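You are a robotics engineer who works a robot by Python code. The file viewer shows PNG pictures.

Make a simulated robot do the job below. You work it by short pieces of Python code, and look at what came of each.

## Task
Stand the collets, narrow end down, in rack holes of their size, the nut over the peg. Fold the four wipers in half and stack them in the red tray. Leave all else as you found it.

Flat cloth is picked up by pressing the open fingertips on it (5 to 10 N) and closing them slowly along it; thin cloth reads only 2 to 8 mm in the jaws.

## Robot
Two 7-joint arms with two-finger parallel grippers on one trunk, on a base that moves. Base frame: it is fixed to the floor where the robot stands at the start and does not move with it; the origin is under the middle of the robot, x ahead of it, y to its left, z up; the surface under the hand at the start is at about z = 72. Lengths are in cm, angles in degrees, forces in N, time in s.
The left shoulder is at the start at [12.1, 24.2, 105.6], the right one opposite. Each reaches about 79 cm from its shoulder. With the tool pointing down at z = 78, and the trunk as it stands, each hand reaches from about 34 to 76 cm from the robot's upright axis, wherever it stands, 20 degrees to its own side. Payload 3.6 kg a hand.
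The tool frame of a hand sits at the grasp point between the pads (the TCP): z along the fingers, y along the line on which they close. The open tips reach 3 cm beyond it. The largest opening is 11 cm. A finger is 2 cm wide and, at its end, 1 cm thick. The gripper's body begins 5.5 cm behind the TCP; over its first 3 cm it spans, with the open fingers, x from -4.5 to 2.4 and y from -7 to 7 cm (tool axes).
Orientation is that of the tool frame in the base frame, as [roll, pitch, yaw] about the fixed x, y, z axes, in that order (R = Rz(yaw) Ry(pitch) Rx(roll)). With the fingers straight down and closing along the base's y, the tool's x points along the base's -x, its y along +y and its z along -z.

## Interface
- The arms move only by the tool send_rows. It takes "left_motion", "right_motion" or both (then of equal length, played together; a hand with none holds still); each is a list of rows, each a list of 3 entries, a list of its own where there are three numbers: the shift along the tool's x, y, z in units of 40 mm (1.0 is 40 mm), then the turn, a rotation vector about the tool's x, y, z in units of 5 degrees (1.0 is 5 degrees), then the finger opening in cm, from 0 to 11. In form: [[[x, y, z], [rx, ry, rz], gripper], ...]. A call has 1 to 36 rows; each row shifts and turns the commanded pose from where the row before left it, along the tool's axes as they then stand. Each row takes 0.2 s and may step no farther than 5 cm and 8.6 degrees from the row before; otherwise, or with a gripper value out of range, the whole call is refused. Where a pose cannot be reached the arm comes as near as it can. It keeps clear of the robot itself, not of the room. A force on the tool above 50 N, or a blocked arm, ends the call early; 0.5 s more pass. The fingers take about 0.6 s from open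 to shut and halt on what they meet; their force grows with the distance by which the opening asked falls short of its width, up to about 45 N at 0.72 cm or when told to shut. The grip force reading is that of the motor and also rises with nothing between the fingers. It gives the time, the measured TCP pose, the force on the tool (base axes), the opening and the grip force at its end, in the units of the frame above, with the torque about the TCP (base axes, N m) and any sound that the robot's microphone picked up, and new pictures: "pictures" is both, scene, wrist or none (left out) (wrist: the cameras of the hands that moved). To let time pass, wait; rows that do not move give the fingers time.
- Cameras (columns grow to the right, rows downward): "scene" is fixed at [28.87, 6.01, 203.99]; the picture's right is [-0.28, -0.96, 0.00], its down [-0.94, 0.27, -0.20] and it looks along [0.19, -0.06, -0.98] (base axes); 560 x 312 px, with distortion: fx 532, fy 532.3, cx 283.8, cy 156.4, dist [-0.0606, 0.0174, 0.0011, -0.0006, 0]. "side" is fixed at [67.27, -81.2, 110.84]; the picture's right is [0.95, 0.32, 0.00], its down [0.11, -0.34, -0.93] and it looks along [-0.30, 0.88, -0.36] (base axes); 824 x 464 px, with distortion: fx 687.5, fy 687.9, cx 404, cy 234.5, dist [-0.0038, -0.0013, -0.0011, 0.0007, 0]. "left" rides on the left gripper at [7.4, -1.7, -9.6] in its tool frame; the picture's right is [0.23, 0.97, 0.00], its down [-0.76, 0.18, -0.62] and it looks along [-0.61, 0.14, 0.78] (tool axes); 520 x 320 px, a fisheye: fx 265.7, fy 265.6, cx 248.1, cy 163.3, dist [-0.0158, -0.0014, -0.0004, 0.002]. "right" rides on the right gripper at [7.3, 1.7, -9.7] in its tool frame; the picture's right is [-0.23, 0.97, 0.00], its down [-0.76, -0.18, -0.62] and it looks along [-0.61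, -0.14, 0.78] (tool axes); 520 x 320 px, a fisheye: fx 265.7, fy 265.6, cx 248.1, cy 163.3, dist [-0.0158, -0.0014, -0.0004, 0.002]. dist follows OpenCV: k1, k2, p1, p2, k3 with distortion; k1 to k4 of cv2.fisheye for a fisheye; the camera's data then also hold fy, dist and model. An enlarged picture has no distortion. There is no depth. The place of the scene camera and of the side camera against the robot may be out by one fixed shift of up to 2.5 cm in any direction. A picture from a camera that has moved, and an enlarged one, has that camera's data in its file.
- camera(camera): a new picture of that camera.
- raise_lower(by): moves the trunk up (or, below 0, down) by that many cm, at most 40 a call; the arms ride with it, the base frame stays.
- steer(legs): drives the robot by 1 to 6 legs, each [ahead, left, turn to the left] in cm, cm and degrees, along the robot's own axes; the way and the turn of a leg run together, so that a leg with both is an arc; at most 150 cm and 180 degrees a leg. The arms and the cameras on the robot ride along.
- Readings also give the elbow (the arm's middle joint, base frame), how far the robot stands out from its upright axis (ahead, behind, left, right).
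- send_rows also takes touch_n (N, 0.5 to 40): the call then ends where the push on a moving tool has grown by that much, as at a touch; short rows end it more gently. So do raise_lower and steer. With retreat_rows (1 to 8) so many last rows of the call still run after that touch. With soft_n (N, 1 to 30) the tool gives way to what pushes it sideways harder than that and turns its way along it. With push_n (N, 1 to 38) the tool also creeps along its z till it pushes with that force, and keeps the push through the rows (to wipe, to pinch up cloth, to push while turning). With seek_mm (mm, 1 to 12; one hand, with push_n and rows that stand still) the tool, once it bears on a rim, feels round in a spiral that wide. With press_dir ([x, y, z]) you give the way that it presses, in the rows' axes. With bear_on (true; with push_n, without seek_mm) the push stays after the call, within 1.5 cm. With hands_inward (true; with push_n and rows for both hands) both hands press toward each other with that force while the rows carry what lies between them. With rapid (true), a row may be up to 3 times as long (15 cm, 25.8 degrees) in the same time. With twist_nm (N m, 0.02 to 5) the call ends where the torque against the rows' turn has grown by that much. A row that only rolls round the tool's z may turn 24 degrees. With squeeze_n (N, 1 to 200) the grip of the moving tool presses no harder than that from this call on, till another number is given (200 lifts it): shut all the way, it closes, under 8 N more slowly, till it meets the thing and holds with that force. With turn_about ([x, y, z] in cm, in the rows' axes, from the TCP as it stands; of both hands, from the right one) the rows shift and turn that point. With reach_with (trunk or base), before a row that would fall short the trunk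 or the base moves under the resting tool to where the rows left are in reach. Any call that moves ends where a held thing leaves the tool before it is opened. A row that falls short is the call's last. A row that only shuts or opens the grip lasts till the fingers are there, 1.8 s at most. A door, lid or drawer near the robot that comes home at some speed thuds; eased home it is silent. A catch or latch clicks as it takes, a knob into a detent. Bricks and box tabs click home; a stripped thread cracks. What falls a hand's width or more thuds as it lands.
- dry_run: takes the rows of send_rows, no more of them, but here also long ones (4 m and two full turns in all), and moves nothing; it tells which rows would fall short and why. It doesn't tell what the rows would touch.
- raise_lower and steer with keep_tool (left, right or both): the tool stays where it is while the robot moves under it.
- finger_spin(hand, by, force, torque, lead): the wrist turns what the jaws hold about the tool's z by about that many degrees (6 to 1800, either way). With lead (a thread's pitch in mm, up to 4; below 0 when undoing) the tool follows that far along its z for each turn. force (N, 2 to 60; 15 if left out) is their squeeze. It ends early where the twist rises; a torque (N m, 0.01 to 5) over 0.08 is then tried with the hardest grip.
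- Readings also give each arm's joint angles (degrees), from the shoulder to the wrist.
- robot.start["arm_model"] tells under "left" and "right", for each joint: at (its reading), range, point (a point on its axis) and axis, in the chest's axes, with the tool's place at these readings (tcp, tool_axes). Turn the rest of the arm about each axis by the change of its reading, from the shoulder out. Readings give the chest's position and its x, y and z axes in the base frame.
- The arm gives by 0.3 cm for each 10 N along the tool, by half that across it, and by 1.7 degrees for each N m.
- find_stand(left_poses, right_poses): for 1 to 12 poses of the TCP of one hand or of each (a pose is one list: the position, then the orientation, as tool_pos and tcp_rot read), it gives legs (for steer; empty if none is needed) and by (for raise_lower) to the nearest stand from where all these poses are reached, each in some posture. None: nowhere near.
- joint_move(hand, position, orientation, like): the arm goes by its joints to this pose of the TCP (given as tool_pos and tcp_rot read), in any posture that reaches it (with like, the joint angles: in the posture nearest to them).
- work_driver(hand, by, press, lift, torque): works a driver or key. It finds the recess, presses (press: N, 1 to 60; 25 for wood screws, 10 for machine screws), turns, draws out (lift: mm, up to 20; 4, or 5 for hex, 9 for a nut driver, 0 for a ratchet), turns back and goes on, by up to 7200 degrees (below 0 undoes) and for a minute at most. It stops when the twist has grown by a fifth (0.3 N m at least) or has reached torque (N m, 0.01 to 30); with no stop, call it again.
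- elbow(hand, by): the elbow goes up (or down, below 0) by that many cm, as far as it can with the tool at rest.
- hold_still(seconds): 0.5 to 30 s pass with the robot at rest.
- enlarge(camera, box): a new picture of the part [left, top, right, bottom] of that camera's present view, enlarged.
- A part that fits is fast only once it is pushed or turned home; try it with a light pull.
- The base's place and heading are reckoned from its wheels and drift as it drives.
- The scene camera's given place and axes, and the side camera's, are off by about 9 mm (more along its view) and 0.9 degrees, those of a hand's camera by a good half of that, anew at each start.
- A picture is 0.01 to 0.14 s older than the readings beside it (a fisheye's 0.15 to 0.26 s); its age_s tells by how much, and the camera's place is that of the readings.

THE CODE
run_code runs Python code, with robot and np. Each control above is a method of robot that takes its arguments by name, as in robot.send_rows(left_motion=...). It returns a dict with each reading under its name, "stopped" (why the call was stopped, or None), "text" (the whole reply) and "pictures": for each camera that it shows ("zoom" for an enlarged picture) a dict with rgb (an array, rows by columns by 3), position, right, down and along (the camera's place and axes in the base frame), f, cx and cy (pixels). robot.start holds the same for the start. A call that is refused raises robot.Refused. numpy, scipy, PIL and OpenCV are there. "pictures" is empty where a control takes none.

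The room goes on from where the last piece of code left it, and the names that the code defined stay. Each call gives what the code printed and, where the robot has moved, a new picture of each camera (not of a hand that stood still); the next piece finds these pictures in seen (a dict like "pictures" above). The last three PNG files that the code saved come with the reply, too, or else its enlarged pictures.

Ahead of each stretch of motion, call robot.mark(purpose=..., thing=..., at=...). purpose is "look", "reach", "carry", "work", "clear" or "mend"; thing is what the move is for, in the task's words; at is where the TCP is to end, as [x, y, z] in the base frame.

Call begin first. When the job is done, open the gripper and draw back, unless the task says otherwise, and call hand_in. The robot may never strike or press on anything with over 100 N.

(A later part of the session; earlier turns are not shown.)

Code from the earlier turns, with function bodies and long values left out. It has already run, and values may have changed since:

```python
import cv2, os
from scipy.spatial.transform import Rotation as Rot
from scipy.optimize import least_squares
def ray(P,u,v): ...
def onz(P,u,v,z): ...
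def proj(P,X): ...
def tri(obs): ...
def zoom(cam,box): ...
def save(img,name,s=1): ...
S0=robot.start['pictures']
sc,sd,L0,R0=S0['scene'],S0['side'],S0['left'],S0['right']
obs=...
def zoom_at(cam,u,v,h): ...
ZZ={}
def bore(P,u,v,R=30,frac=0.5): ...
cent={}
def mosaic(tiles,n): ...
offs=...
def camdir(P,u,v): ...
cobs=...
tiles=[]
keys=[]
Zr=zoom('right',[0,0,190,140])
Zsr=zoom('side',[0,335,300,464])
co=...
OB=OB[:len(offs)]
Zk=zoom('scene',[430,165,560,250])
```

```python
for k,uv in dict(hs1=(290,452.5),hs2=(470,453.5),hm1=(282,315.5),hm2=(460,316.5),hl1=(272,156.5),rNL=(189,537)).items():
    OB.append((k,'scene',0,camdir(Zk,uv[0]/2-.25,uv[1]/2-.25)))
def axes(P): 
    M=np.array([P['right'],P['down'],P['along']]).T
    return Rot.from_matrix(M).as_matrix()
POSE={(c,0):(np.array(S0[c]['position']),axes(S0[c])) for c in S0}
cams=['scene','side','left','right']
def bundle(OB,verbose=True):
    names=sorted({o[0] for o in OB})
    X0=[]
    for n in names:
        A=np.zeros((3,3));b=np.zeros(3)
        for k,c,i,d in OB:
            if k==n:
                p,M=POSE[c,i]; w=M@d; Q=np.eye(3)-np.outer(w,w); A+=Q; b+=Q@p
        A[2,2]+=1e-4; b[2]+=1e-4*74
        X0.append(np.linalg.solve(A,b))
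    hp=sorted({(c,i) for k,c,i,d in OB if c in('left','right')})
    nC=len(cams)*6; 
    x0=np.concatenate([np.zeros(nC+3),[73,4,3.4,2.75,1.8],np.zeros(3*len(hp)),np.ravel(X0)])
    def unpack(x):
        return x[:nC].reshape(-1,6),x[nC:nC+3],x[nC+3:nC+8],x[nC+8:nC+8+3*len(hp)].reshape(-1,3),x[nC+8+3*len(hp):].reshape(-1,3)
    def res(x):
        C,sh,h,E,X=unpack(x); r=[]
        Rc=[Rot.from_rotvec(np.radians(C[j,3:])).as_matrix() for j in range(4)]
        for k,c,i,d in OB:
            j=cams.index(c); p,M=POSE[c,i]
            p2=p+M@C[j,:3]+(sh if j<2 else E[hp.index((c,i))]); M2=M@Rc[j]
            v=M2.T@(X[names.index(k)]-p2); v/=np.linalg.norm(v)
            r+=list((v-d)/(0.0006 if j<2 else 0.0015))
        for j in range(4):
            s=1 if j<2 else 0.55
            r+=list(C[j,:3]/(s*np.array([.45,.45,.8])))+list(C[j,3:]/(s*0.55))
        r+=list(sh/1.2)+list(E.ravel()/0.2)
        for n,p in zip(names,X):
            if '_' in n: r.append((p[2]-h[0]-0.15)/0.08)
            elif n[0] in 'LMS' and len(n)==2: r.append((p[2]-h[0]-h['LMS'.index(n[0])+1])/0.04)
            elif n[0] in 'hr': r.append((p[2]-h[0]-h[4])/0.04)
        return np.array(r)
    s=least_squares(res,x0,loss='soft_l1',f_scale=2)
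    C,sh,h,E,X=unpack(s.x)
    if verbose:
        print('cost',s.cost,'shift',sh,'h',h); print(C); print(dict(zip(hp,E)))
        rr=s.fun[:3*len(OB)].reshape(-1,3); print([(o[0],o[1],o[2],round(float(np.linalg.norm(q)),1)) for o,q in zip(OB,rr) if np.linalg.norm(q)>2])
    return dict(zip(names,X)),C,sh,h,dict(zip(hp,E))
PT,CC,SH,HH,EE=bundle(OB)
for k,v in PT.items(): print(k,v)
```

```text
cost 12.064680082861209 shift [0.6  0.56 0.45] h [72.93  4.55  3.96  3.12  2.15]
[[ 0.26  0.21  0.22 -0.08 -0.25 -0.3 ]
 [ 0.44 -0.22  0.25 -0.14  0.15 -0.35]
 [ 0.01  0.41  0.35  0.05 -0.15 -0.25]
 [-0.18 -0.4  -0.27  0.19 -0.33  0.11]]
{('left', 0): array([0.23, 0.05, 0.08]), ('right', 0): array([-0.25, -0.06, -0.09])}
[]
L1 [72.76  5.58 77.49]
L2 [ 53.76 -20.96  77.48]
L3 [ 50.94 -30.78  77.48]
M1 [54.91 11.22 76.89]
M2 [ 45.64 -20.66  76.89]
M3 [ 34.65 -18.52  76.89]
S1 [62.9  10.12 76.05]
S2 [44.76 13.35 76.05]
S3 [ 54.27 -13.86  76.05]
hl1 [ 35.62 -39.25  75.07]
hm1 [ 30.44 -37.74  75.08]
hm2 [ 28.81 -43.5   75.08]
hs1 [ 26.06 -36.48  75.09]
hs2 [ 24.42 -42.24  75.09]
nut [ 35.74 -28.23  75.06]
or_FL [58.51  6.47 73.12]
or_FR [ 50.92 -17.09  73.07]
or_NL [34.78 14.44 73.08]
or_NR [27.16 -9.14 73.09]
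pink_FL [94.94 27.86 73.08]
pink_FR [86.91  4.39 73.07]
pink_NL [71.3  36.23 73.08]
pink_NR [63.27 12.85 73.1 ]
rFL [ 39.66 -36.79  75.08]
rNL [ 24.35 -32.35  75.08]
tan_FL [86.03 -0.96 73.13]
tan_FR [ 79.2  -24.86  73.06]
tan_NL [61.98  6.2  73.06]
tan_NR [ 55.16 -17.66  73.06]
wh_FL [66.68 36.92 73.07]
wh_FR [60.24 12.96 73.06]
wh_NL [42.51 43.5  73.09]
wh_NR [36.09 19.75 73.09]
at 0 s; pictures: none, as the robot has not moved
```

```python
def fix(P,c,E=None):
    j=cams.index(c); Q=dict(P); M=axes(P); M2=M@Rot.from_rotvec(np.radians(CC[j,3:])).as_matrix()
    Q['position']=np.array(P['position'])+M@CC[j,:3]+(SH if j<2 else (0 if E is None else E))
    Q['right'],Q['down'],Q['along']=M2.T
    return Q
ang=np.radians(-15.9)
U=np.array([np.cos(ang),np.sin(ang),0]); V=np.array([-np.sin(ang),np.cos(ang),0])
def uv(p): return np.array([p@U,p@V,p[2]])
def xy(u,v,z): return u*U+v*V+np.array([0,0,z])
for k,p in PT.items(): print(k,uv(p))
Fr=fix(Zr,'right',EE['right',0]); Fk=fix(Zk,'scene'); Fs=fix(Zsr,'side')
for k,q in dict(hs3=(279,704),hm3=(368,821),hl2=(563,934),hl3=(451,929),rFR=(324,976),pegb=(250,835)).items(): print(k,uv(onz(Fr,q[0]/2,q[1]/2,75.08)))
for z in (78,79,80,81): print('pegtop',uv(onz(Fr,80,421.5,z)))
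print('rNR',uv(onz(Fk,940/2,541/2,75.08)))
for n,a,b in (('L',(394,157),(503,157)),('M',(415,316),(505,316)),('S',(440,453),(500,453))): print(n,np.linalg.norm(onz(Fk,a[0]/2,a[1]/2,75.08)-onz(Fk,b[0]/2,b[1]/2,75.08)))
print('nut',[uv(onz(Fs,a/1.5,b/1.5,75.06)) for a,b in [(1081,166),(1157,190),(1144,243),(1051,269),(970,244),(988,191),(1011,221),(1118,211)]])
Zt=zoom('side',[170,370,500,464]); save(Zt,'a.png',1.4)
ZfR=zoom('right',[110,70,400,200]); save(ZfR,'b.png',2)
ZfL=zoom('left',[100,55,390,185]); save(ZfL,'c.png',2)
```

```text
L1 [68.44 25.3  77.49]
L2 [57.44 -5.43 77.48]
L3 [ 57.42 -15.65  77.48]
M1 [49.73 25.83 76.89]
M2 [49.55 -7.37 76.89]
M3 [38.4  -8.32 76.89]
S1 [57.72 26.97 76.05]
S2 [39.39 25.1  76.05]
S3 [55.99  1.54 76.05]
hl1 [ 45.01 -27.99  75.07]
hm1 [ 39.61 -27.96  75.08]
hm2 [ 39.63 -33.94  75.08]
hs1 [ 35.06 -27.95  75.09]
hs2 [ 35.06 -33.93  75.09]
nut [ 42.1  -17.36  75.06]
or_FL [54.5  22.25 73.12]
or_FR [53.66 -2.48 73.07]
or_NL [29.49 23.41 73.08]
or_NR [28.63 -1.35 73.09]
pink_FL [83.67 52.8  73.08]
pink_FR [82.38 28.03 73.07]
pink_NL [58.65 54.37 73.08]
pink_NR [57.33 29.69 73.1 ]
rFL [ 48.22 -24.52  75.08]
rNL [ 32.28 -24.44  75.08]
tan_FL [83.   22.64 73.13]
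tan_FR [82.98 -2.21 73.06]
tan_NL [57.91 22.94 73.06]
tan_NR [57.89 -1.87 73.06]
wh_FL [54.02 53.78 73.07]
wh_FR [54.38 28.96 73.06]
wh_NL [28.97 53.48 73.09]
wh_NR [29.3  28.88 73.09]
hs3 [ 35.1  -39.95  75.08]
hm3 [ 39.62 -39.95  75.08]
hl2 [ 45.03 -33.96  75.08]
hl3 [ 44.98 -39.91  75.08]
rFR [ 48.17 -49.32  75.08]
pegb [ 40.5  -46.21  75.08]
pegtop [ 40.18 -46.12  78.  ]
pegtop [ 39.88 -44.46  79.  ]
pegtop [ 39.58 -42.8   80.  ]
pegtop [ 39.28 -41.14  81.  ]
rNR [ 32.18 -49.36  75.08]
L 3.6905800131472617
M 3.022255777389156
S 2.0006873631759943
nut [array([ 40.73, -15.42,  75.06]), array([ 43.11, -15.18,  75.06]), array([ 44.57, -17.14,  75.06]), array([ 43.58, -19.23,  75.06]), array([ 41.19, -19.56,  75.06]), array([ 39.72, -17.61,  75.06]), array([ 41.22, -18.26,  75.06]), array([ 43.02, -16.44,  75.06])]
at 0 s; pictures: a.png, b.png, c.png
```

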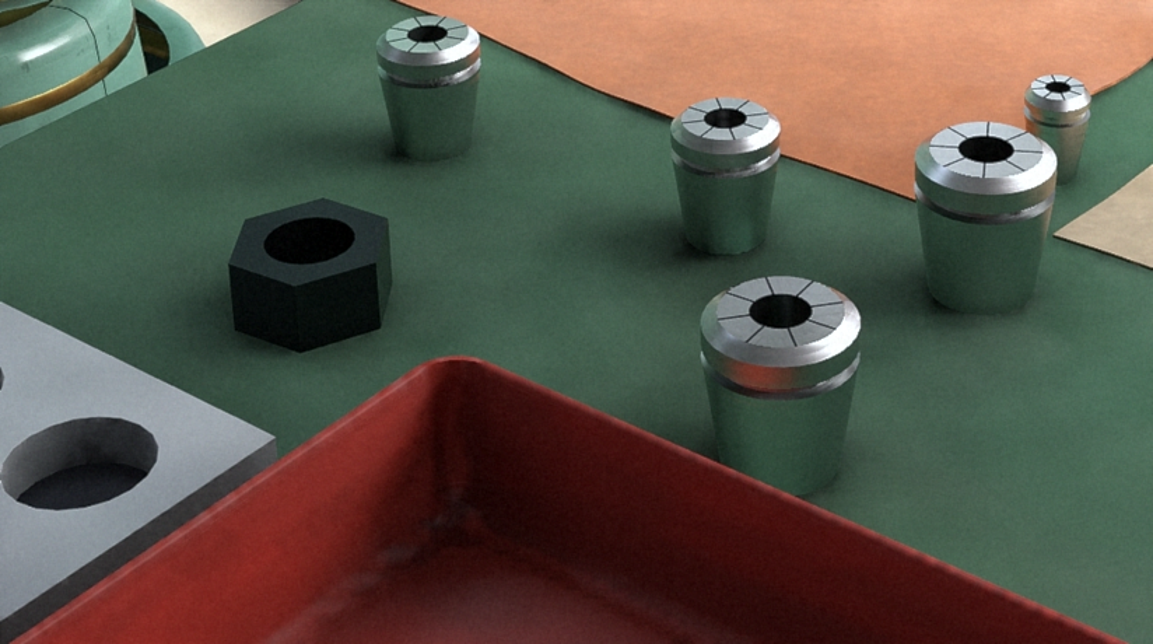

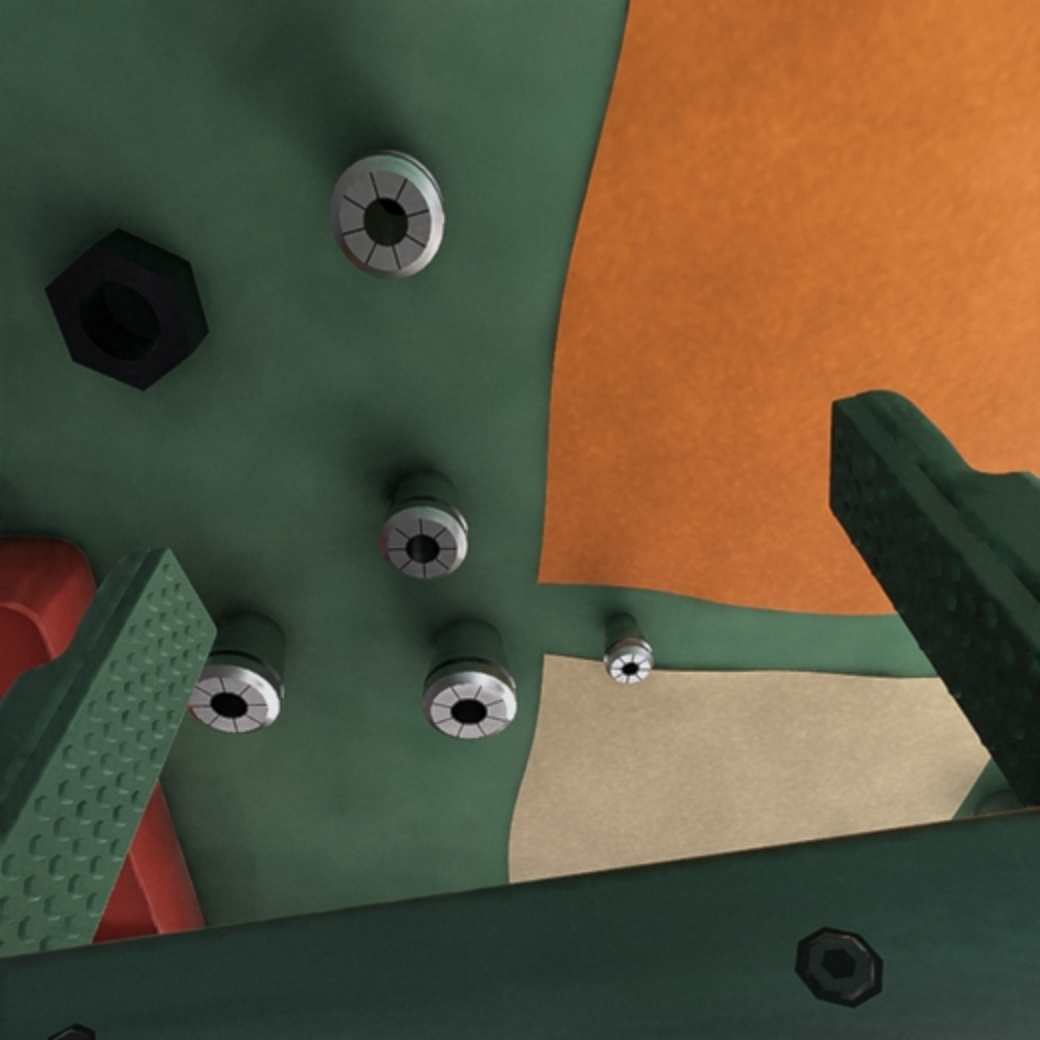

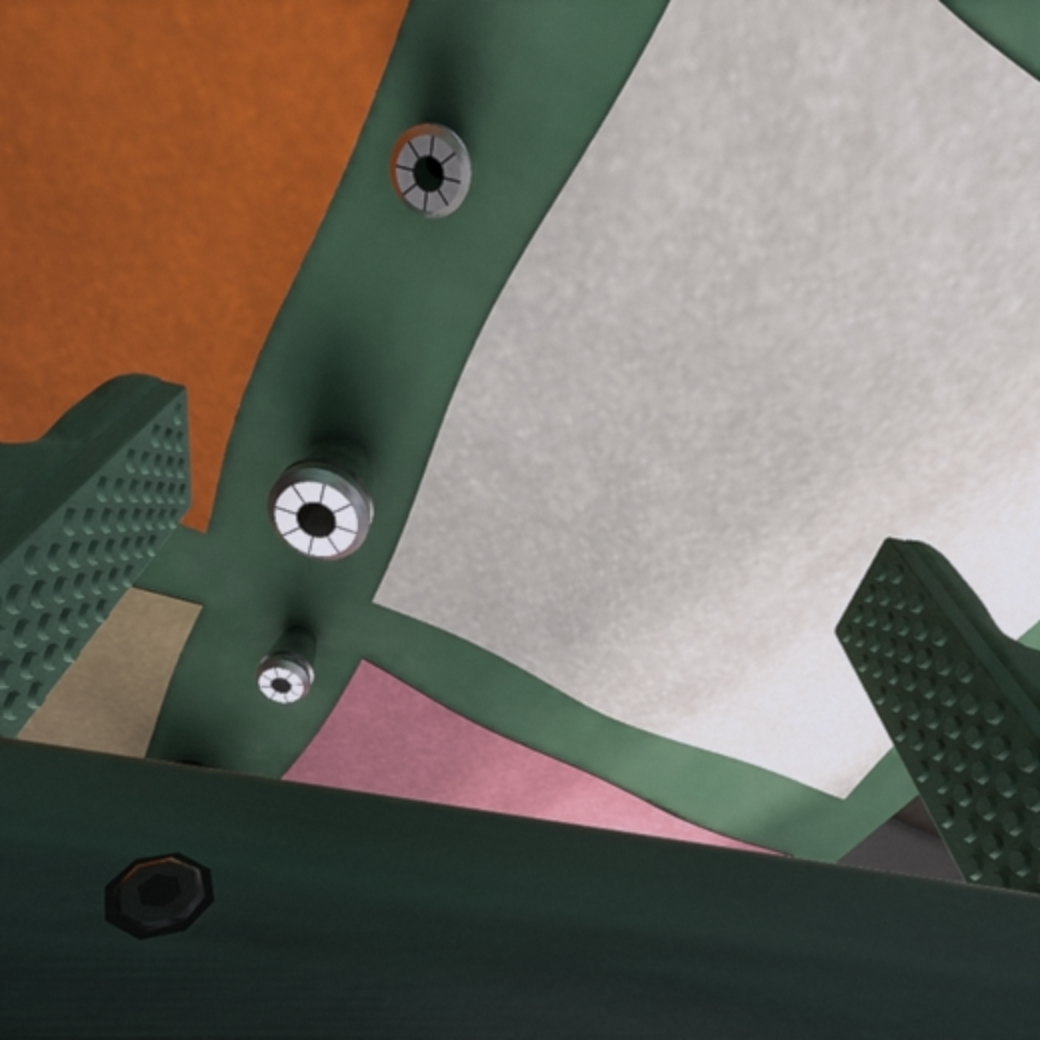

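```python
def Rm(rpy): return Rot.from_euler('xyz',rpy,degrees=True).as_matrix()
def rpy(R): return [float(a) for a in Rot.from_matrix(R).as_euler('xyz',degrees=True)]
ST=dict(robot.start)
tips={'right':(ZfR,[(168,548),(216,632),(833,403),(830,506)]),'left':(ZfL,[(186,388),(191,503),(888,538),(835,631)])}
for h,(Z,pp) in tips.items():
    p=np.array(ST[h+'_tool_pos']);R=Rm(ST[h+'_tcp_rot'])
    for Q in (Z,fix(Z,h)):
        out=[]
        for a,b in pp:
            o,w=ray(Q,a/2-.25,b/2-.25); o=R.T@(o-p); w=R.T@w
            out.append(o+w*(3-o[2])/w[2])
        print(h,np.array(out).ravel(), 'cam',o)
def Rdown(yaw,pitch=0,roll=0):
    # yaw 0: closing along base y, camera toward the robot; pitch>0: fingers lean toward -x of tool (away from the camera)
    return Rm([0,0,yaw])@np.diag([-1.,1,-1])@Rm([0,-pitch,0])@Rm([roll,0,0])
def pose(p,R): return [float(a) for a in p]+rpy(R)
for n in ('L1','S1','M1','S2'):
    for yaw,pit in((20,0),(25,15),(25,25)):
        r=robot.find_stand(right_poses=[pose(PT[n]+[0,0,1.6],Rdown(yaw,pit)),pose(xy(45,-40,82),Rdown(-20)),pose(xy(35,-28,78),Rdown(-20))])
        print(n,yaw,pit,r['text'])
```

```text
right [ 0.44 -6.05  3.   -1.65 -6.05  3.    0.53  6.02  3.   -1.47  6.02  3.  ] cam [ 7.15  1.71 -9.76]
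right [ 1.06 -6.15  3.   -1.01 -6.16  3.    1.11  5.86  3.   -0.88  5.86  3.  ] cam [ 7.66  1.64 -9.72]
left [ 2.12 -6.12  3.    0.1  -6.11  3.    2.22  6.01  3.    0.13  6.02  3.  ] cam [ 7.48 -1.72 -9.65]
left [ 1.59 -6.04  3.   -0.44 -6.03  3.    1.73  6.05  3.   -0.35  6.06  3.  ] cam [ 6.96 -1.59 -9.62]
L1 20 0 legs: [[15.0, 15.0, 0.0]]
by: 0.0
L1 25 15 legs: [[7.5, 7.5, 0.0], [0.0, 0.0, 15.0]]
by: 0.0
L1 25 25 legs: [[7.5, 15.0, 0.0]]
by: 0.0
S1 20 0 legs: [[7.5, 15.0, 0.0]]
by: 0.0
S1 25 15 legs: [[7.5, 15.0, 0.0]]
by: 0.0
S1 25 25 legs: [[0.0, 15.0, 0.0]]
by: 0.0
M1 20 0 legs: [[0.0, 15.0, 0.0]]
by: 0.0
M1 25 15 legs: [[0.0, 7.5, 0.0]]
by: 0.0
M1 25 25 legs: [[0.0, 7.5, 0.0]]
by: 0.0
S2 20 0 legs: [[0.0, 7.5, 0.0]]
by: 0.0
S2 25 15 legs: [[0.0, 7.5, 0.0]]
by: 0.0
S2 25 25 legs: [[0.0, 7.5, 0.0]]
by: 0.0
at 0 s; pictures: scene, side
```

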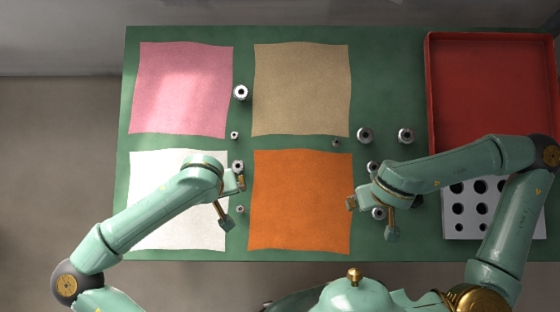

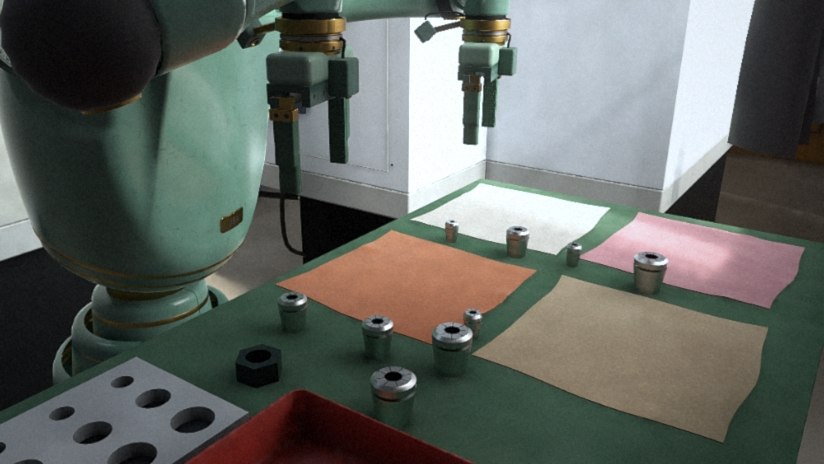

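```python
Za=zoom('side',[230,60,400,210]); Zb=zoom('side',[420,40,540,160])
def overlay_tool(Z,h,st,cam,s=1.5,op=11):
    Q=fix(Z,cam); im=cv2.resize(Z['rgb'],None,fx=s,fy=s,interpolation=cv2.INTER_CUBIC)
    p=np.array(st[h+'_tool_pos']);R=Rm(st[h+'_tcp_rot'])
    for z,col in ((3,(255,0,0)),(2,(255,255,0)),(0,(0,255,255))):
        for y in(-op/2,op/2):
            q=proj(Q,[p+R@[x,y,z] for x in(-1,1)])*s
            cv2.line(im,tuple(int(a) for a in q[0]),tuple(int(a) for a in q[1]),col,1)
    return im
save(overlay_tool(Za,'right',ST,'side'),'a.png'); save(overlay_tool(Zb,'left',ST,'side'),'b.png')
```

```text
at 0 s; pictures: a.png, b.png
```

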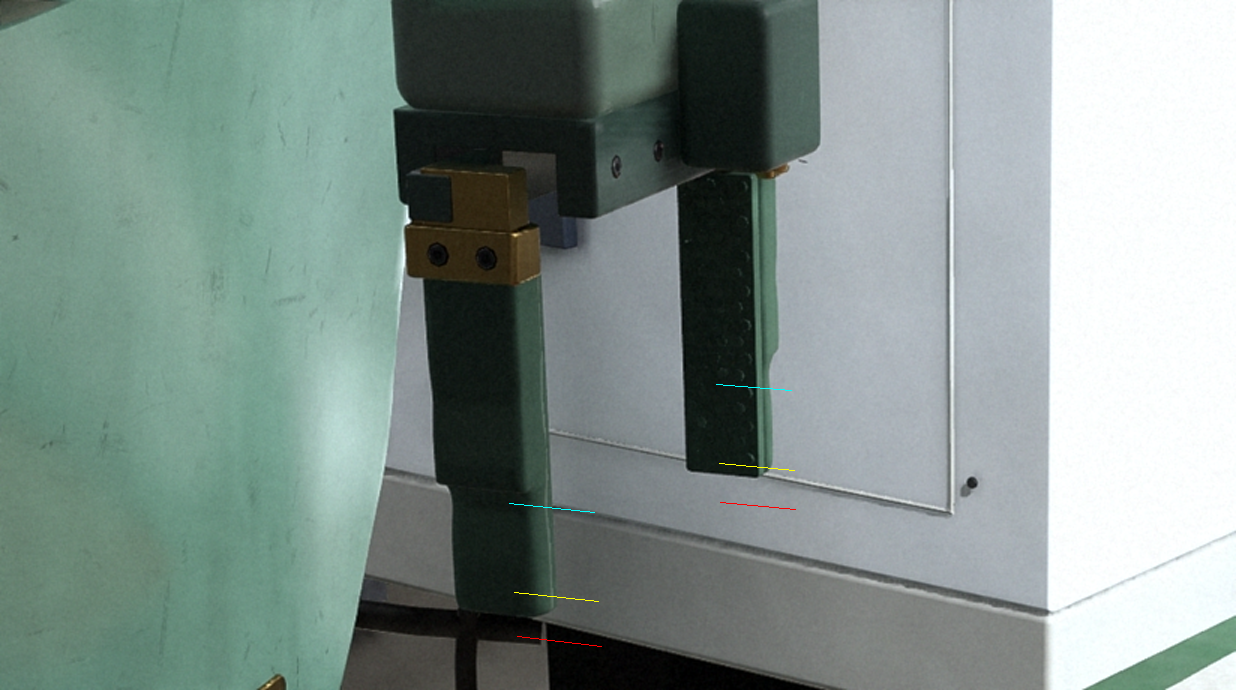

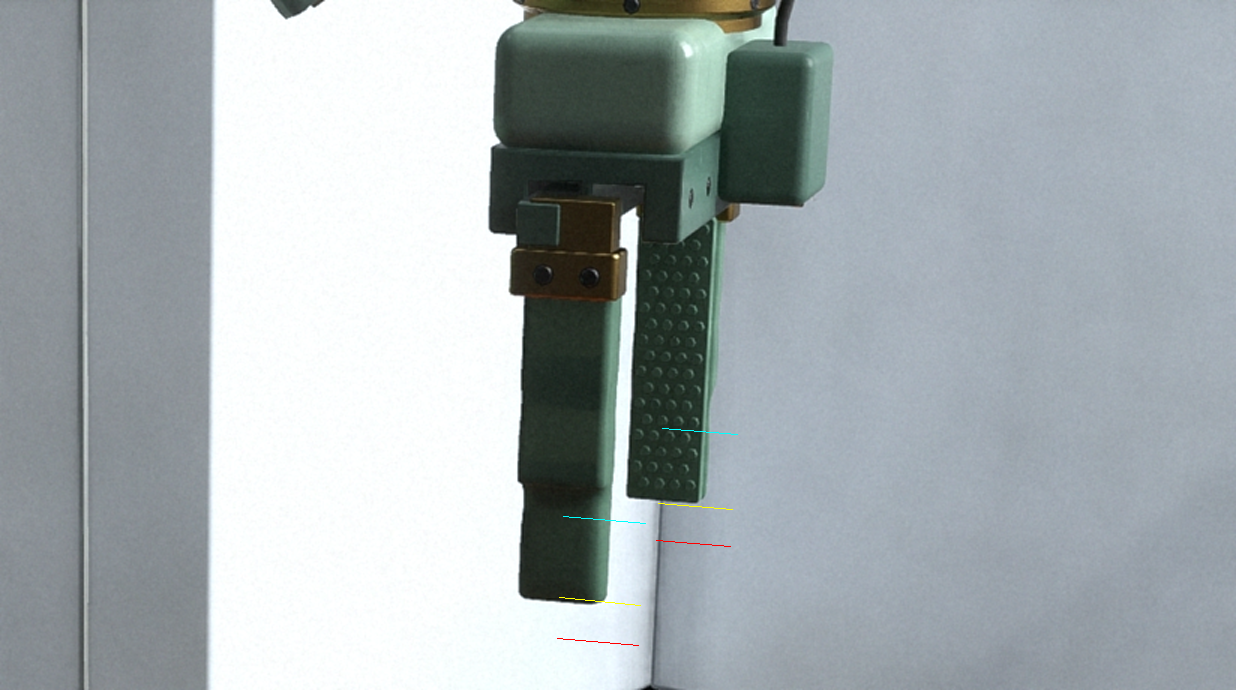

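```python
TIPOB=[]
for h,(Z,pp) in tips.items():
    p=np.array(ST[h+'_tool_pos']);R=Rm(ST[h+'_tcp_rot'])
    for (a,b),X in zip(pp,[(.94,-5.5,3),(-.94,-5.5,3),(.94,5.5,3),(-.94,5.5,3)]):
        TIPOB.append((h,0,p+R@np.array(X),camdir(Z,a/2-.25,b/2-.25),h,0))
for h,Z,pp in (('right',Za,[(757,476),(687,470)]),('left',Zb,[(699,501),(628,497)])):
    p=np.array(ST[h+'_tool_pos']);R=Rm(ST[h+'_tcp_rot'])
    for (a,b),X in zip(pp,[(-.94,5.5,3),(.94,5.5,3)]):
        TIPOB.append(('side',0,p+R@np.array(X),camdir(Z,a/1.5-.17,b/1.5-.17),h,0))
def bundle(OB,verbose=True):
    names=sorted({o[0] for o in OB})
    X0=[]
    for n in names:
        A=np.zeros((3,3));b=np.zeros(3)
        for k,c,i,d in OB:
            if k==n:
                p,M=POSE[c,i]; w=M@d; Q=np.eye(3)-np.outer(w,w); A+=Q; b+=Q@p
        A[2,2]+=1e-4; b[2]+=1e-4*74
        X0.append(np.linalg.solve(A,b))
    hp=sorted({(c,i) for k,c,i,d in OB if c in('left','right')})
    nC=len(cams)*6; 
    x0=np.concatenate([np.zeros(nC+3),[72,4.6,4,3.15,2.2],np.zeros(3*len(hp)),np.ravel(X0)])
    def unpack(x):
        return x[:nC].reshape(-1,6),x[nC:nC+3],x[nC+3:nC+8],x[nC+8:nC+8+3*len(hp)].reshape(-1,3),x[nC+8+3*len(hp):].reshape(-1,3)
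    def res(x):
        C,sh,h,E,X=unpack(x); r=[]
        Rc=[Rot.from_rotvec(np.radians(C[j,3:])).as_matrix() for j in range(4)]
        def one(c,i,Xw,d,sg):
            j=cams.index(c); p,M=POSE[c,i]
            p2=p+M@C[j,:3]+(sh if j<2 else E[hp.index((c,i))]); M2=M@Rc[j]
            v=M2.T@(Xw-p2); v/=np.linalg.norm(v)
            return list((v-d)/(sg*(0.0006 if j<2 else 0.0015)))
        for k,c,i,d in OB: r+=one(c,i,X[names.index(k)],d,1)
        for c,i,Xw,d,hh,ii in TIPOB: r+=one(c,i,Xw+E[hp.index((hh,ii))],d,2)
        for j in range(4):
            s=1 if j<2 else 0.6
            r+=list(C[j,:3]/(s*np.array([.5,.5,1.4])))+list(C[j,3:]/(s*0.55))
        r+=list(sh/1.2)+list(E.ravel()/0.2)+list((h[1:4]-[4.6,4,3.15])/0.03)
        for n,p in zip(names,X):
            if '_' in n: r.append((p[2]-h[0]-0.15)/0.08)
            elif n[0] in 'LMS' and len(n)==2: r.append((p[2]-h[0]-h['LMS'.index(n[0])+1])/0.04)
            elif n[0] in 'hr': r.append((p[2]-h[0]-h[4])/0.04)
        return np.array(r)
    s=least_squares(res,x0,loss='soft_l1',f_scale=2)
    C,sh,h,E,X=unpack(s.x)
    if verbose:
        print('cost',s.cost,'shift',sh,'h',h); print(C); print(dict(zip(hp,E)))
        rr=s.fun[:3*(len(OB)+len(TIPOB))].reshape(-1,3); print([(o[0],o[1],round(float(np.linalg.norm(q)),1)) for o,q in zip(OB+TIPOB,rr) if np.linalg.norm(q)>2])
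    return dict(zip(names,X)),C,sh,h,dict(zip(hp,E))
PT,CC,SH,HH,EE=bundle(OB)
for k,v in PT.items(): print(k,v,uv(v))
```

```text
cost 18.611303288714705 shift [ 1.2   0.53 -0.34] h [71.98  4.59  3.99  3.14  2.18]
[[ 0.16  0.08  1.   -0.06 -0.25 -0.05]
 [ 0.36 -0.12  0.76 -0.17  0.39 -0.25]
 [-0.11  0.66  1.98  0.15 -0.32 -0.02]
 [-0.   -0.52  0.94  0.18 -0.46  0.31]]
{('left', 0): array([ 0.04, -0.09,  0.15]), ('right', 0): array([-0.07,  0.07, -0.14])}
[]
L1 [73.52  5.48 76.56] [69.2  25.41 76.56]
L2 [ 54.49 -20.85  76.56] [58.11 -5.12 76.56]
L3 [ 51.64 -30.6   76.56] [ 58.05 -15.29  76.56]
M1 [55.78 11.18 75.96] [50.59 26.04 75.96]
M2 [ 46.41 -20.51  75.96] [50.25 -7.02 75.96]
M3 [ 35.49 -18.34  75.97] [39.16 -7.92 75.97]
S1 [63.73 10.06 75.12] [58.53 27.13 75.12]
S2 [45.7  13.35 75.11] [40.29 25.36 75.11]
S3 [ 55.04 -13.78  75.11] [56.7   1.83 75.11]
hl1 [ 36.36 -38.96  74.15] [ 45.64 -27.5   74.15]
hm1 [ 31.21 -37.43  74.16] [ 40.27 -27.45  74.16]
hm2 [ 29.57 -43.15  74.16] [ 40.26 -33.4   74.16]
hs1 [ 26.86 -36.17  74.17] [ 35.74 -27.42  74.17]
hs2 [ 25.21 -41.88  74.17] [ 35.72 -33.38  74.17]
nut [ 36.53 -28.    74.14] [ 42.8  -16.92  74.14]
or_FL [59.35  6.44 72.18] [55.31 22.45 72.18]
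or_FR [ 51.7  -16.99  72.13] [54.37 -2.17 72.13]
or_NL [35.76 14.48 72.13] [30.42 23.72 72.13]
or_NR [28.07 -8.96 72.16] [29.45 -0.92 72.16]
pink_FL [95.71 27.6  72.13] [84.49 52.76 72.13]
pink_FR [87.61  4.26 72.13] [83.09 28.1  72.13]
pink_NL [72.22 36.02 72.13] [59.59 54.43 72.13]
pink_NR [64.12 12.77 72.15] [58.17 29.85 72.15]
rFL [ 40.39 -36.53  74.16] [ 48.85 -24.07  74.16]
rNL [ 25.18 -32.04  74.16] [ 33.   -23.92  74.16]
tan_FL [86.7  -1.07 72.19] [83.68 22.73 72.19]
tan_FR [ 79.8  -24.81  72.12] [83.55 -2.   72.12]
tan_NL [62.8   6.16 72.12] [58.71 23.13 72.12]
tan_NR [ 55.9  -17.56  72.14] [58.58 -1.58 72.14]
wh_FL [67.62 36.71 72.12] [54.98 53.83 72.12]
wh_FR [61.1  12.89 72.12] [55.23 29.13 72.12]
wh_NL [43.6  43.39 72.14] [30.05 53.68 72.14]
wh_NR [37.09 19.77 72.15] [30.26 29.17 72.15]
at 0 s; pictures: none, as the robot has not moved
```

```python
Z=zoom('side',[0,0,420,464]); Q=fix(Z,'side'); im=cv2.resize(Z['rgb'],None,fx=1.6,fy=1.6,interpolation=cv2.INTER_CUBIC)
im=(255*(im/255.)**0.7).astype(np.uint8)
for z in range(40,110,5):
    for u,col in((0,(255,0,0)),(10,(255,255,0)),(20,(0,255,255))):
        q=proj(Q,[u,0,z])[0]*1.6; cv2.circle(im,(int(q[0]),int(q[1])),2,col,-1)
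        if u==0: cv2.putText(im,str(z),(int(q[0])+4,int(q[1])),0,0.4,col,1)
save(im,'a.png')
Z=zoom('scene',[200,230,520,312]); save((255*(Z['rgb']/255.)**0.6),'b.png',2)
Z=zoom('right',[0,0,520,320]); save((255*(Z['rgb']/255.)**0.7),'c.png',2)
Fsc=fix(sc,'scene')
for q in [(126,26),(546,28),(114,260),(540,263)]: print('table',uv(onz(Fsc,*q,72)))
```

```text
table [89.22 56.86 72.  ]
table [ 88.67 -55.48  72.  ]
table [28.1  56.17 72.  ]
table [ 27.06 -47.65  72.  ]
at 0 s; pictures: a.png, b.png, c.png
```

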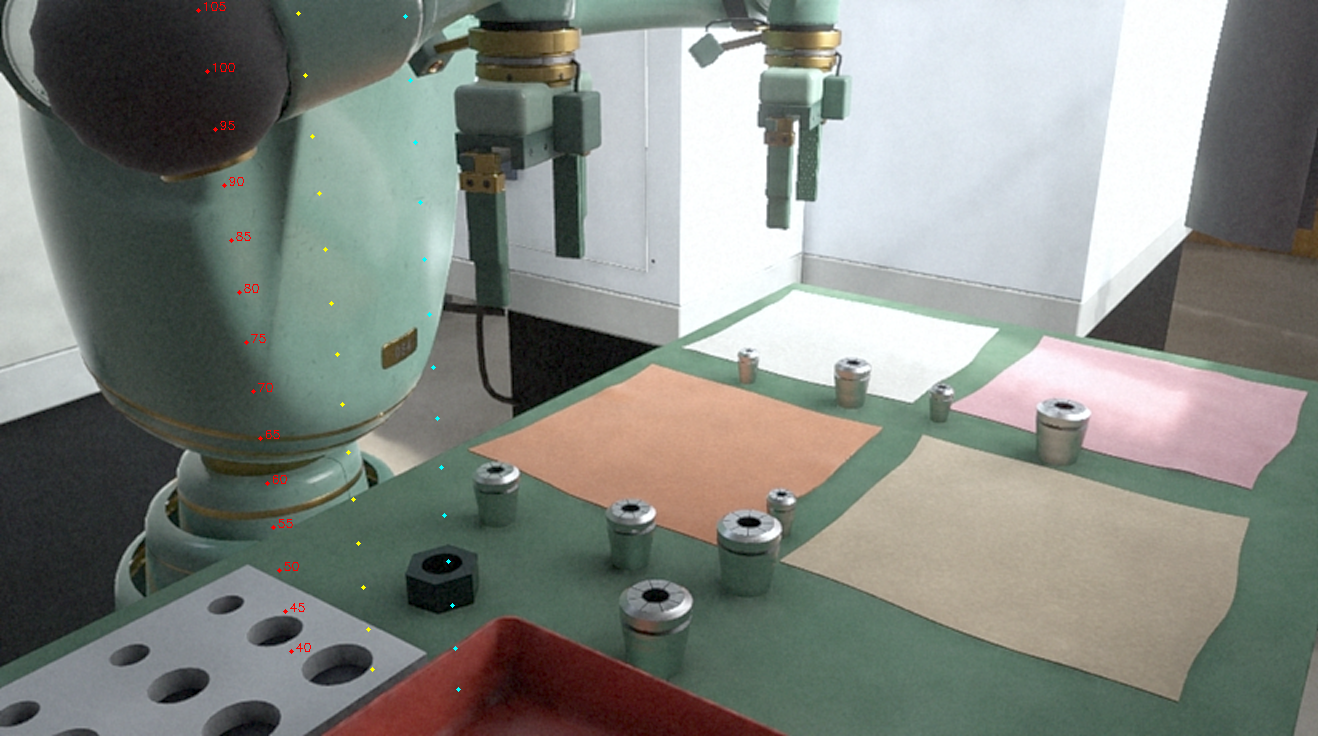

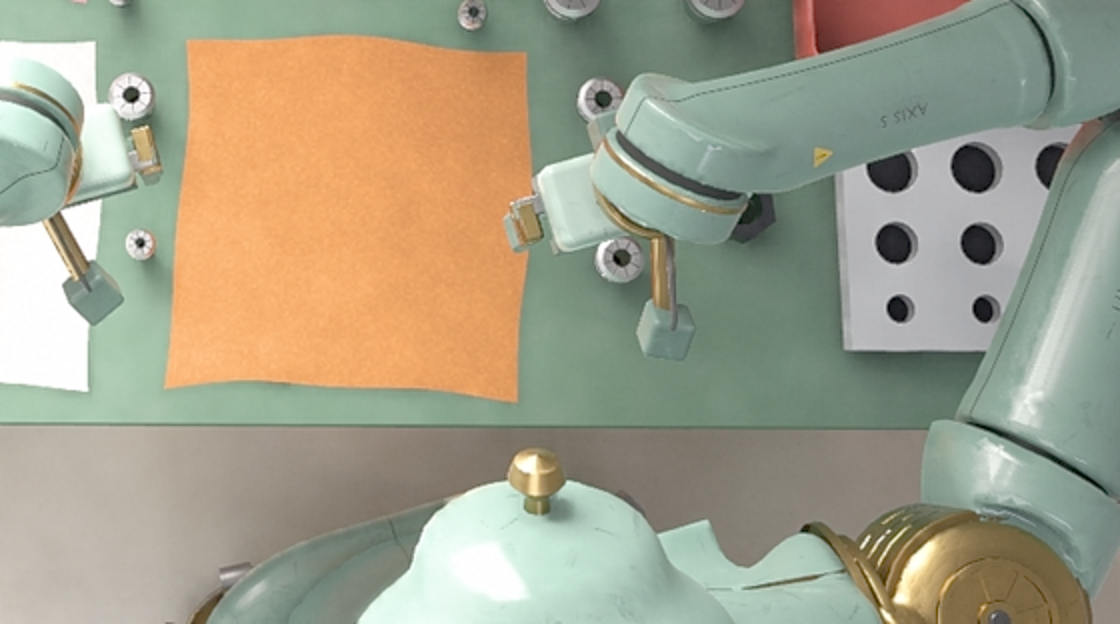

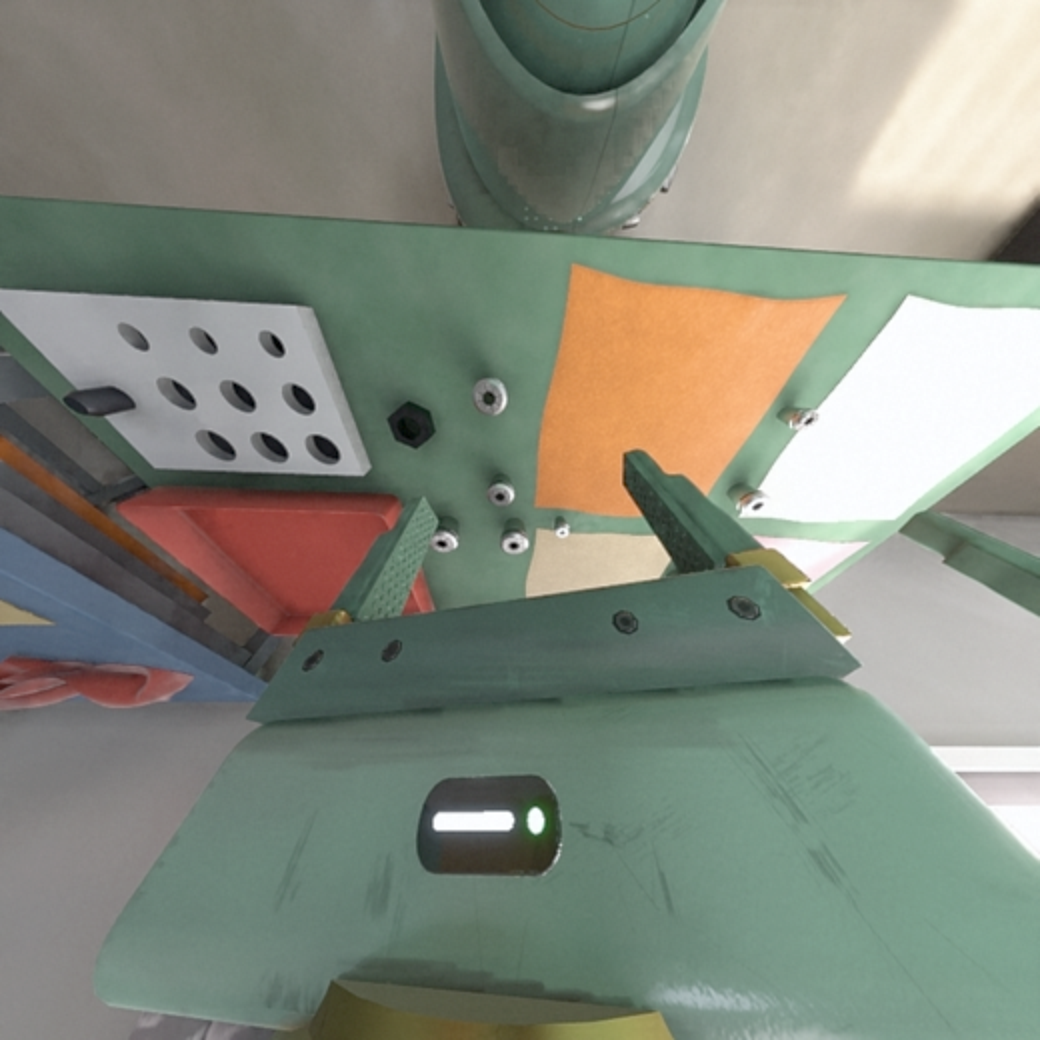

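```python
from scipy.spatial.transform import Slerp
def cur(h): return np.array(ST[h+'_tool_pos'],float),Rm(ST[h+'_tcp_rot'])
def to_rows(p0,R0,seq):
    rows=[];p,R=p0,R0
    for q,Rq,g in seq:
        rows.append([[float(a) for a in R.T@(q-p)/4],[float(a) for a in np.degrees(Rot.from_matrix(R.T@Rq).as_rotvec())/5],float(np.clip(g,0,11))]); p,R=np.array(q,float),Rq
    return rows
def dry(h,seq,start=None):
    p,R=start or cur(h)
    return robot.dry_run(**{h+'_motion':to_rows(p,R,seq)})
HOLE={f'h{s}{i+1}':xy(u,-27.45-5.97*i,74.17) for s,u in(('l',45.66),('m',40.26),('s',35.73)) for i in range(3)}
for yaw in (-61,-16,29):
    seq=[(PT['L3']+[0,0,10],Rdown(yaw),6),(PT['L3']+[0,0,1.5],Rdown(yaw),6),(PT['L3']+[0,0,10],Rdown(yaw),6),(HOLE['hl3']+[0,0,10],Rdown(yaw),6),(HOLE['hs3']+[0,0,3.5],Rdown(yaw),6),(HOLE['hs1']+[0,0,3.5],Rdown(yaw),6),(PT['M3']+[0,0,1.5],Rdown(yaw),6),(PT['S3']+[0,0,1.5],Rdown(yaw),6)]
    r=dry('right',seq); print(yaw,r)
```

```text
-61 {'stopped': None, 'text': 'right hand would fall short: row 6, 7, 8 (row 6: joint 4 at its end (1 is at the shoulder); short by 6.7 cm and 0.0 degrees; another posture of the arm reaches the last pose; with reach_with the robot looks for a place from which the rows are in reach)', 'right hand would fall short': 'row 6, 7, 8 (row 6: joint 4 at its end (1 is at the shoulder); short by 6.7 cm and 0.0 degrees; another posture of the arm reaches the last pose; with reach_with the robot looks for a place from which the rows are in reach)', 'pictures': {}}
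-16 {'stopped': None, 'text': 'right hand would fall short: row 6, 7, 8 (row 6: joint 4 at its end (1 is at the shoulder); short by 6.7 cm and 0.0 degrees; another posture of the arm reaches the last pose; with reach_with the robot looks for a place from which the rows are in reach)', 'right hand would fall short': 'row 6, 7, 8 (row 6: joint 4 at its end (1 is at the shoulder); short by 6.7 cm and 0.0 degrees; another posture of the arm reaches the last pose; with reach_with the robot looks for a place from which the rows are in reach)', 'pictures': {}}
29 {'stopped': None, 'text': 'right hand would fall short: row 1, 2, 3, 4, 5, 6, 7 (row 1: joint 3, 7 at its end (1 is at the shoulder); short by 4.3 cm and 6.0 degrees; another posture of the arm reaches the last pose; with reach_with the robot looks for a place from which the rows are in reach)', 'right hand would fall short': 'row 1, 2, 3, 4, 5, 6, 7 (row 1: joint 3, 7 at its end (1 is at the shoulder); short by 4.3 cm and 6.0 degrees; another posture of the arm reaches the last pose; with reach_with the robot looks for a place from which the rows are in reach)', 'pictures': {}}
at 0 s; pictures: scene, side
```

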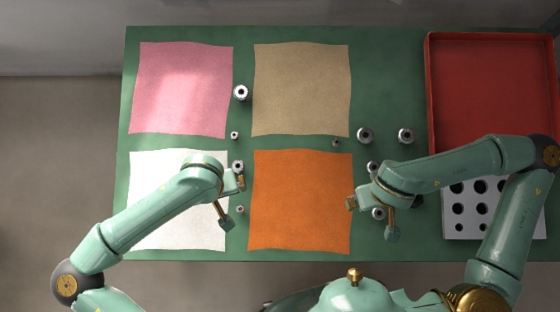

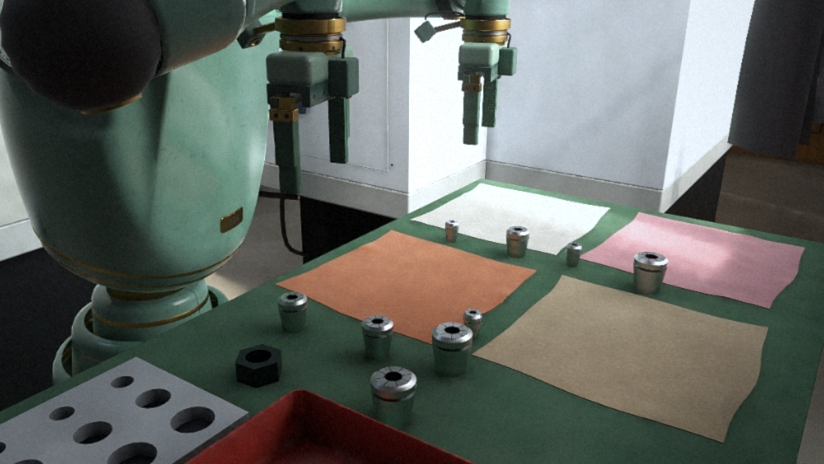

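```python
AM=robot.start['arm_model']
def fk(h,q,chest=None):
    m=AM[h]; R=np.eye(3); t=np.zeros(3); pts=[]
    for j in range(7):
        a=np.array(m['axis'][j]); a/=np.linalg.norm(a); p=np.array(m['point'][j]); pts.append(R@p+t)
        Rj=Rot.from_rotvec(a*np.radians(q[j]-m['at'][j])).as_matrix()
        t=t+R@(p-Rj@p); R=R@Rj
    T=np.array(m['tool_axes']).T
    cp,cR=chest or (np.array(ST['chest position']),np.array(ST['chest axes']).T)
    return cp+cR@(R@np.array(m['tcp'])+t), cR@R@T, [cp+cR@p for p in pts]
print(fk('right',ST['right_joint angles']))
PEG=xy(40.7,-45.7,74.17)
def emu(base):
    # base=(u,v,heading in base frame): returns map of world poses into the present stand
    b=xy(base[0],base[1],0); Rb=Rm([0,0,base[2]])
    return lambda p,R:(Rb.T@(p-b),Rb.T@R)
for base in [(3,17,0),(3,20,0),(3,14,10),(3,10,15),(3,22,-8)]:
  f=emu(base)
  for n,yaw in [('L1',0),('L1',20),('S1',0),('M1',0),('S2',0),('S2',-30),('L3',-20),('M3',-20)]:
    seq=[(*f(PT[n]+[0,0,9],Rdown(yaw)),6),(*f(PT[n]+[0,0,1.6],Rdown(yaw)),6)]
    print(base,n,yaw,dry('right',seq)['text'][:150])
  seq=[(*f(p,Rdown(-61)),6) for p in (HOLE['hl1']+[0,0,10],HOLE['hl3']+[0,0,4],PEG+[0,0,10],PEG+[0,0,3],HOLE['hs3']+[0,0,3],HOLE['hs1']+[0,0,3])]
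  print(base,'rack',dry('right',seq)['text'][:150])
```

```text
(array([ 38.  , -16.02,  92.8 ]), array([[-1.  ,  0.  ,  0.01],
       [ 0.  ,  1.  ,  0.01],
       [-0.01,  0.01, -1.  ]]), [array([ 12.06, -17.36, 105.58]), array([ 12.06, -24.16, 105.58]), array([ 18.59, -30.87, 105.66]), array([ 35.84, -44.55, 106.57]), array([ 38.45, -35.47, 108.61]), array([ 37.89, -16.15, 111.8 ]), array([ 37.92, -16.12, 106.29])])
(3, 17, 0) L1 0 every row is in reach
(3, 17, 0) L1 20 right hand would fall short: row 1, 2 (row 1: joint 7 at its end (1 is at the shoulder); short by 3.8 cm and 3.0 degrees; another posture of the arm r
(3, 17, 0) S1 0 every row is in reach
(3, 17, 0) M1 0 every row is in reach
(3, 17, 0) S2 0 every row is in reach
(3, 17, 0) S2 -30 every row is in reach
(3, 17, 0) L3 -20 every row is in reach
(3, 17, 0) M3 -20 right hand would fall short: row 1, 2 (row 1: joint 4 at its end (1 is at the shoulder); short by 16.6 cm and 15.0 degrees; the last pose is in reach 
(3, 17, 0) rack right hand would fall short: row 1, 3, 4 (row 1: joint 4 at its end (1 is at the shoulder); short by 31.2 cm and 47.0 degrees; another posture of the 
(3, 20, 0) L1 0 every row is in reach
(3, 20, 0) L1 20 right hand would fall short: row 1, 2 (row 1: joint 7 at its end (1 is at the shoulder); short by 3.7 cm and 3.0 degrees; another posture of the arm r
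(3, 20, 0) S1 0 every row is in reach
(3, 20, 0) M1 0 every row is in reach
(3, 20, 0) S2 0 every row is in reach
(3, 20, 0) S2 -30 every row is in reach
(3, 20, 0) L3 -20 right hand would fall short: row 1 (row 1: joint 7 at its end (1 is at the shoulder); short by 2.8 cm and 2.0 degrees; another posture of the arm reac
(3, 20, 0) M3 -20 right hand would fall short: row 1, 2 (row 1: joint 4 at its end (1 is at the shoulder); short by 19.3 cm and 16.0 degrees; the last pose is in reach 
(3, 20, 0) rack right hand would fall short: row 1, 3, 4, 5 (row 1: joint 4 at its end (1 is at the shoulder); short by 33.8 cm and 48.0 degrees; another posture of t
(3, 14, 10) L1 0 every row is in reach
(3, 14, 10) L1 20 right hand would fall short: row 1, 2 (row 1: joint 7 at its end (1 is at the shoulder); short by 1.6 cm and 1.0 degrees; another posture of the arm r
(3, 14, 10) S1 0 every row is in reach
(3, 14, 10) M1 0 every row is in reach
(3, 14, 10) S2 0 every row is in reach
(3, 14, 10) S2 -30 every row is in reach
(3, 14, 10) L3 -20 every row is in reach
(3, 14, 10) M3 -20 right hand would fall short: row 1, 2 (row 1: joint 4 at its end (1 is at the shoulder); short by 21.4 cm and 25.0 degrees; the last pose is in reach 
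(3, 14, 10) rack right hand would fall short: row 1, 2, 3, 4, 5, 6 (row 1: joint 4 at its end (1 is at the shoulder); short by 38.4 cm and 61.0 degrees; another postur
(3, 10, 15) L1 0 every row is in reach
(3, 10, 15) L1 20 right hand would fall short: row 1 (row 1: joint 7 at its end (1 is at the shoulder); short by 0.4 cm and 0.0 degrees; another posture of the arm reac
(3, 10, 15) S1 0 every row is in reach
(3, 10, 15) M1 0 every row is in reach
(3, 10, 15) S2 0 every row is in reach
(3, 10, 15) S2 -30 every row is in reach
(3, 10, 15) L3 -20 every row is in reach
(3, 10, 15) M3 -20 right hand would fall short: row 1, 2 (row 1: joint 4 at its end (1 is at the shoulder); short by 21.2 cm and 29.0 degrees; the last pose is in reach 
(3, 10, 15) rack right hand would fall short: row 1, 2, 3, 4, 5, 6 (row 1: joint 4 at its end (1 is at the shoulder); short by 38.8 cm and 67.0 degrees; another postur
(3, 22, -8) L1 0 right hand would fall short: row 1 (row 1: joint 7 at its end (1 is at the shoulder); short by 0.4 cm and 0.0 degrees; another posture of the arm reac
(3, 22, -8) L1 20 right hand would fall short: row 1, 2 (row 1: joint 7 at its end (1 is at the shoulder); short by 6.3 cm and 6.0 degrees; another posture of the arm r
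(3, 22, -8) S1 0 every row is in reach
(3, 22, -8) M1 0 every row is in reach
(3, 22, -8) S2 0 every row is in reach
(3, 22, -8) S2 -30 every row is in reach
(3, 22, -8) L3 -20 every row is in reach
(3, 22, -8) M3 -20 right hand would fall short: row 1, 2 (row 1: joint 4 at its end (1 is at the shoulder); short by 14.2 cm and 8.0 degrees; the last pose is in reach w
(3, 22, -8) rack right hand would fall short: row 3, 4, 5 (row 3: joint 7 at its end (1 is at the shoulder); short by 7.3 cm and 0.0 degrees; another posture of the ar
at 0 s; pictures: scene, side
```

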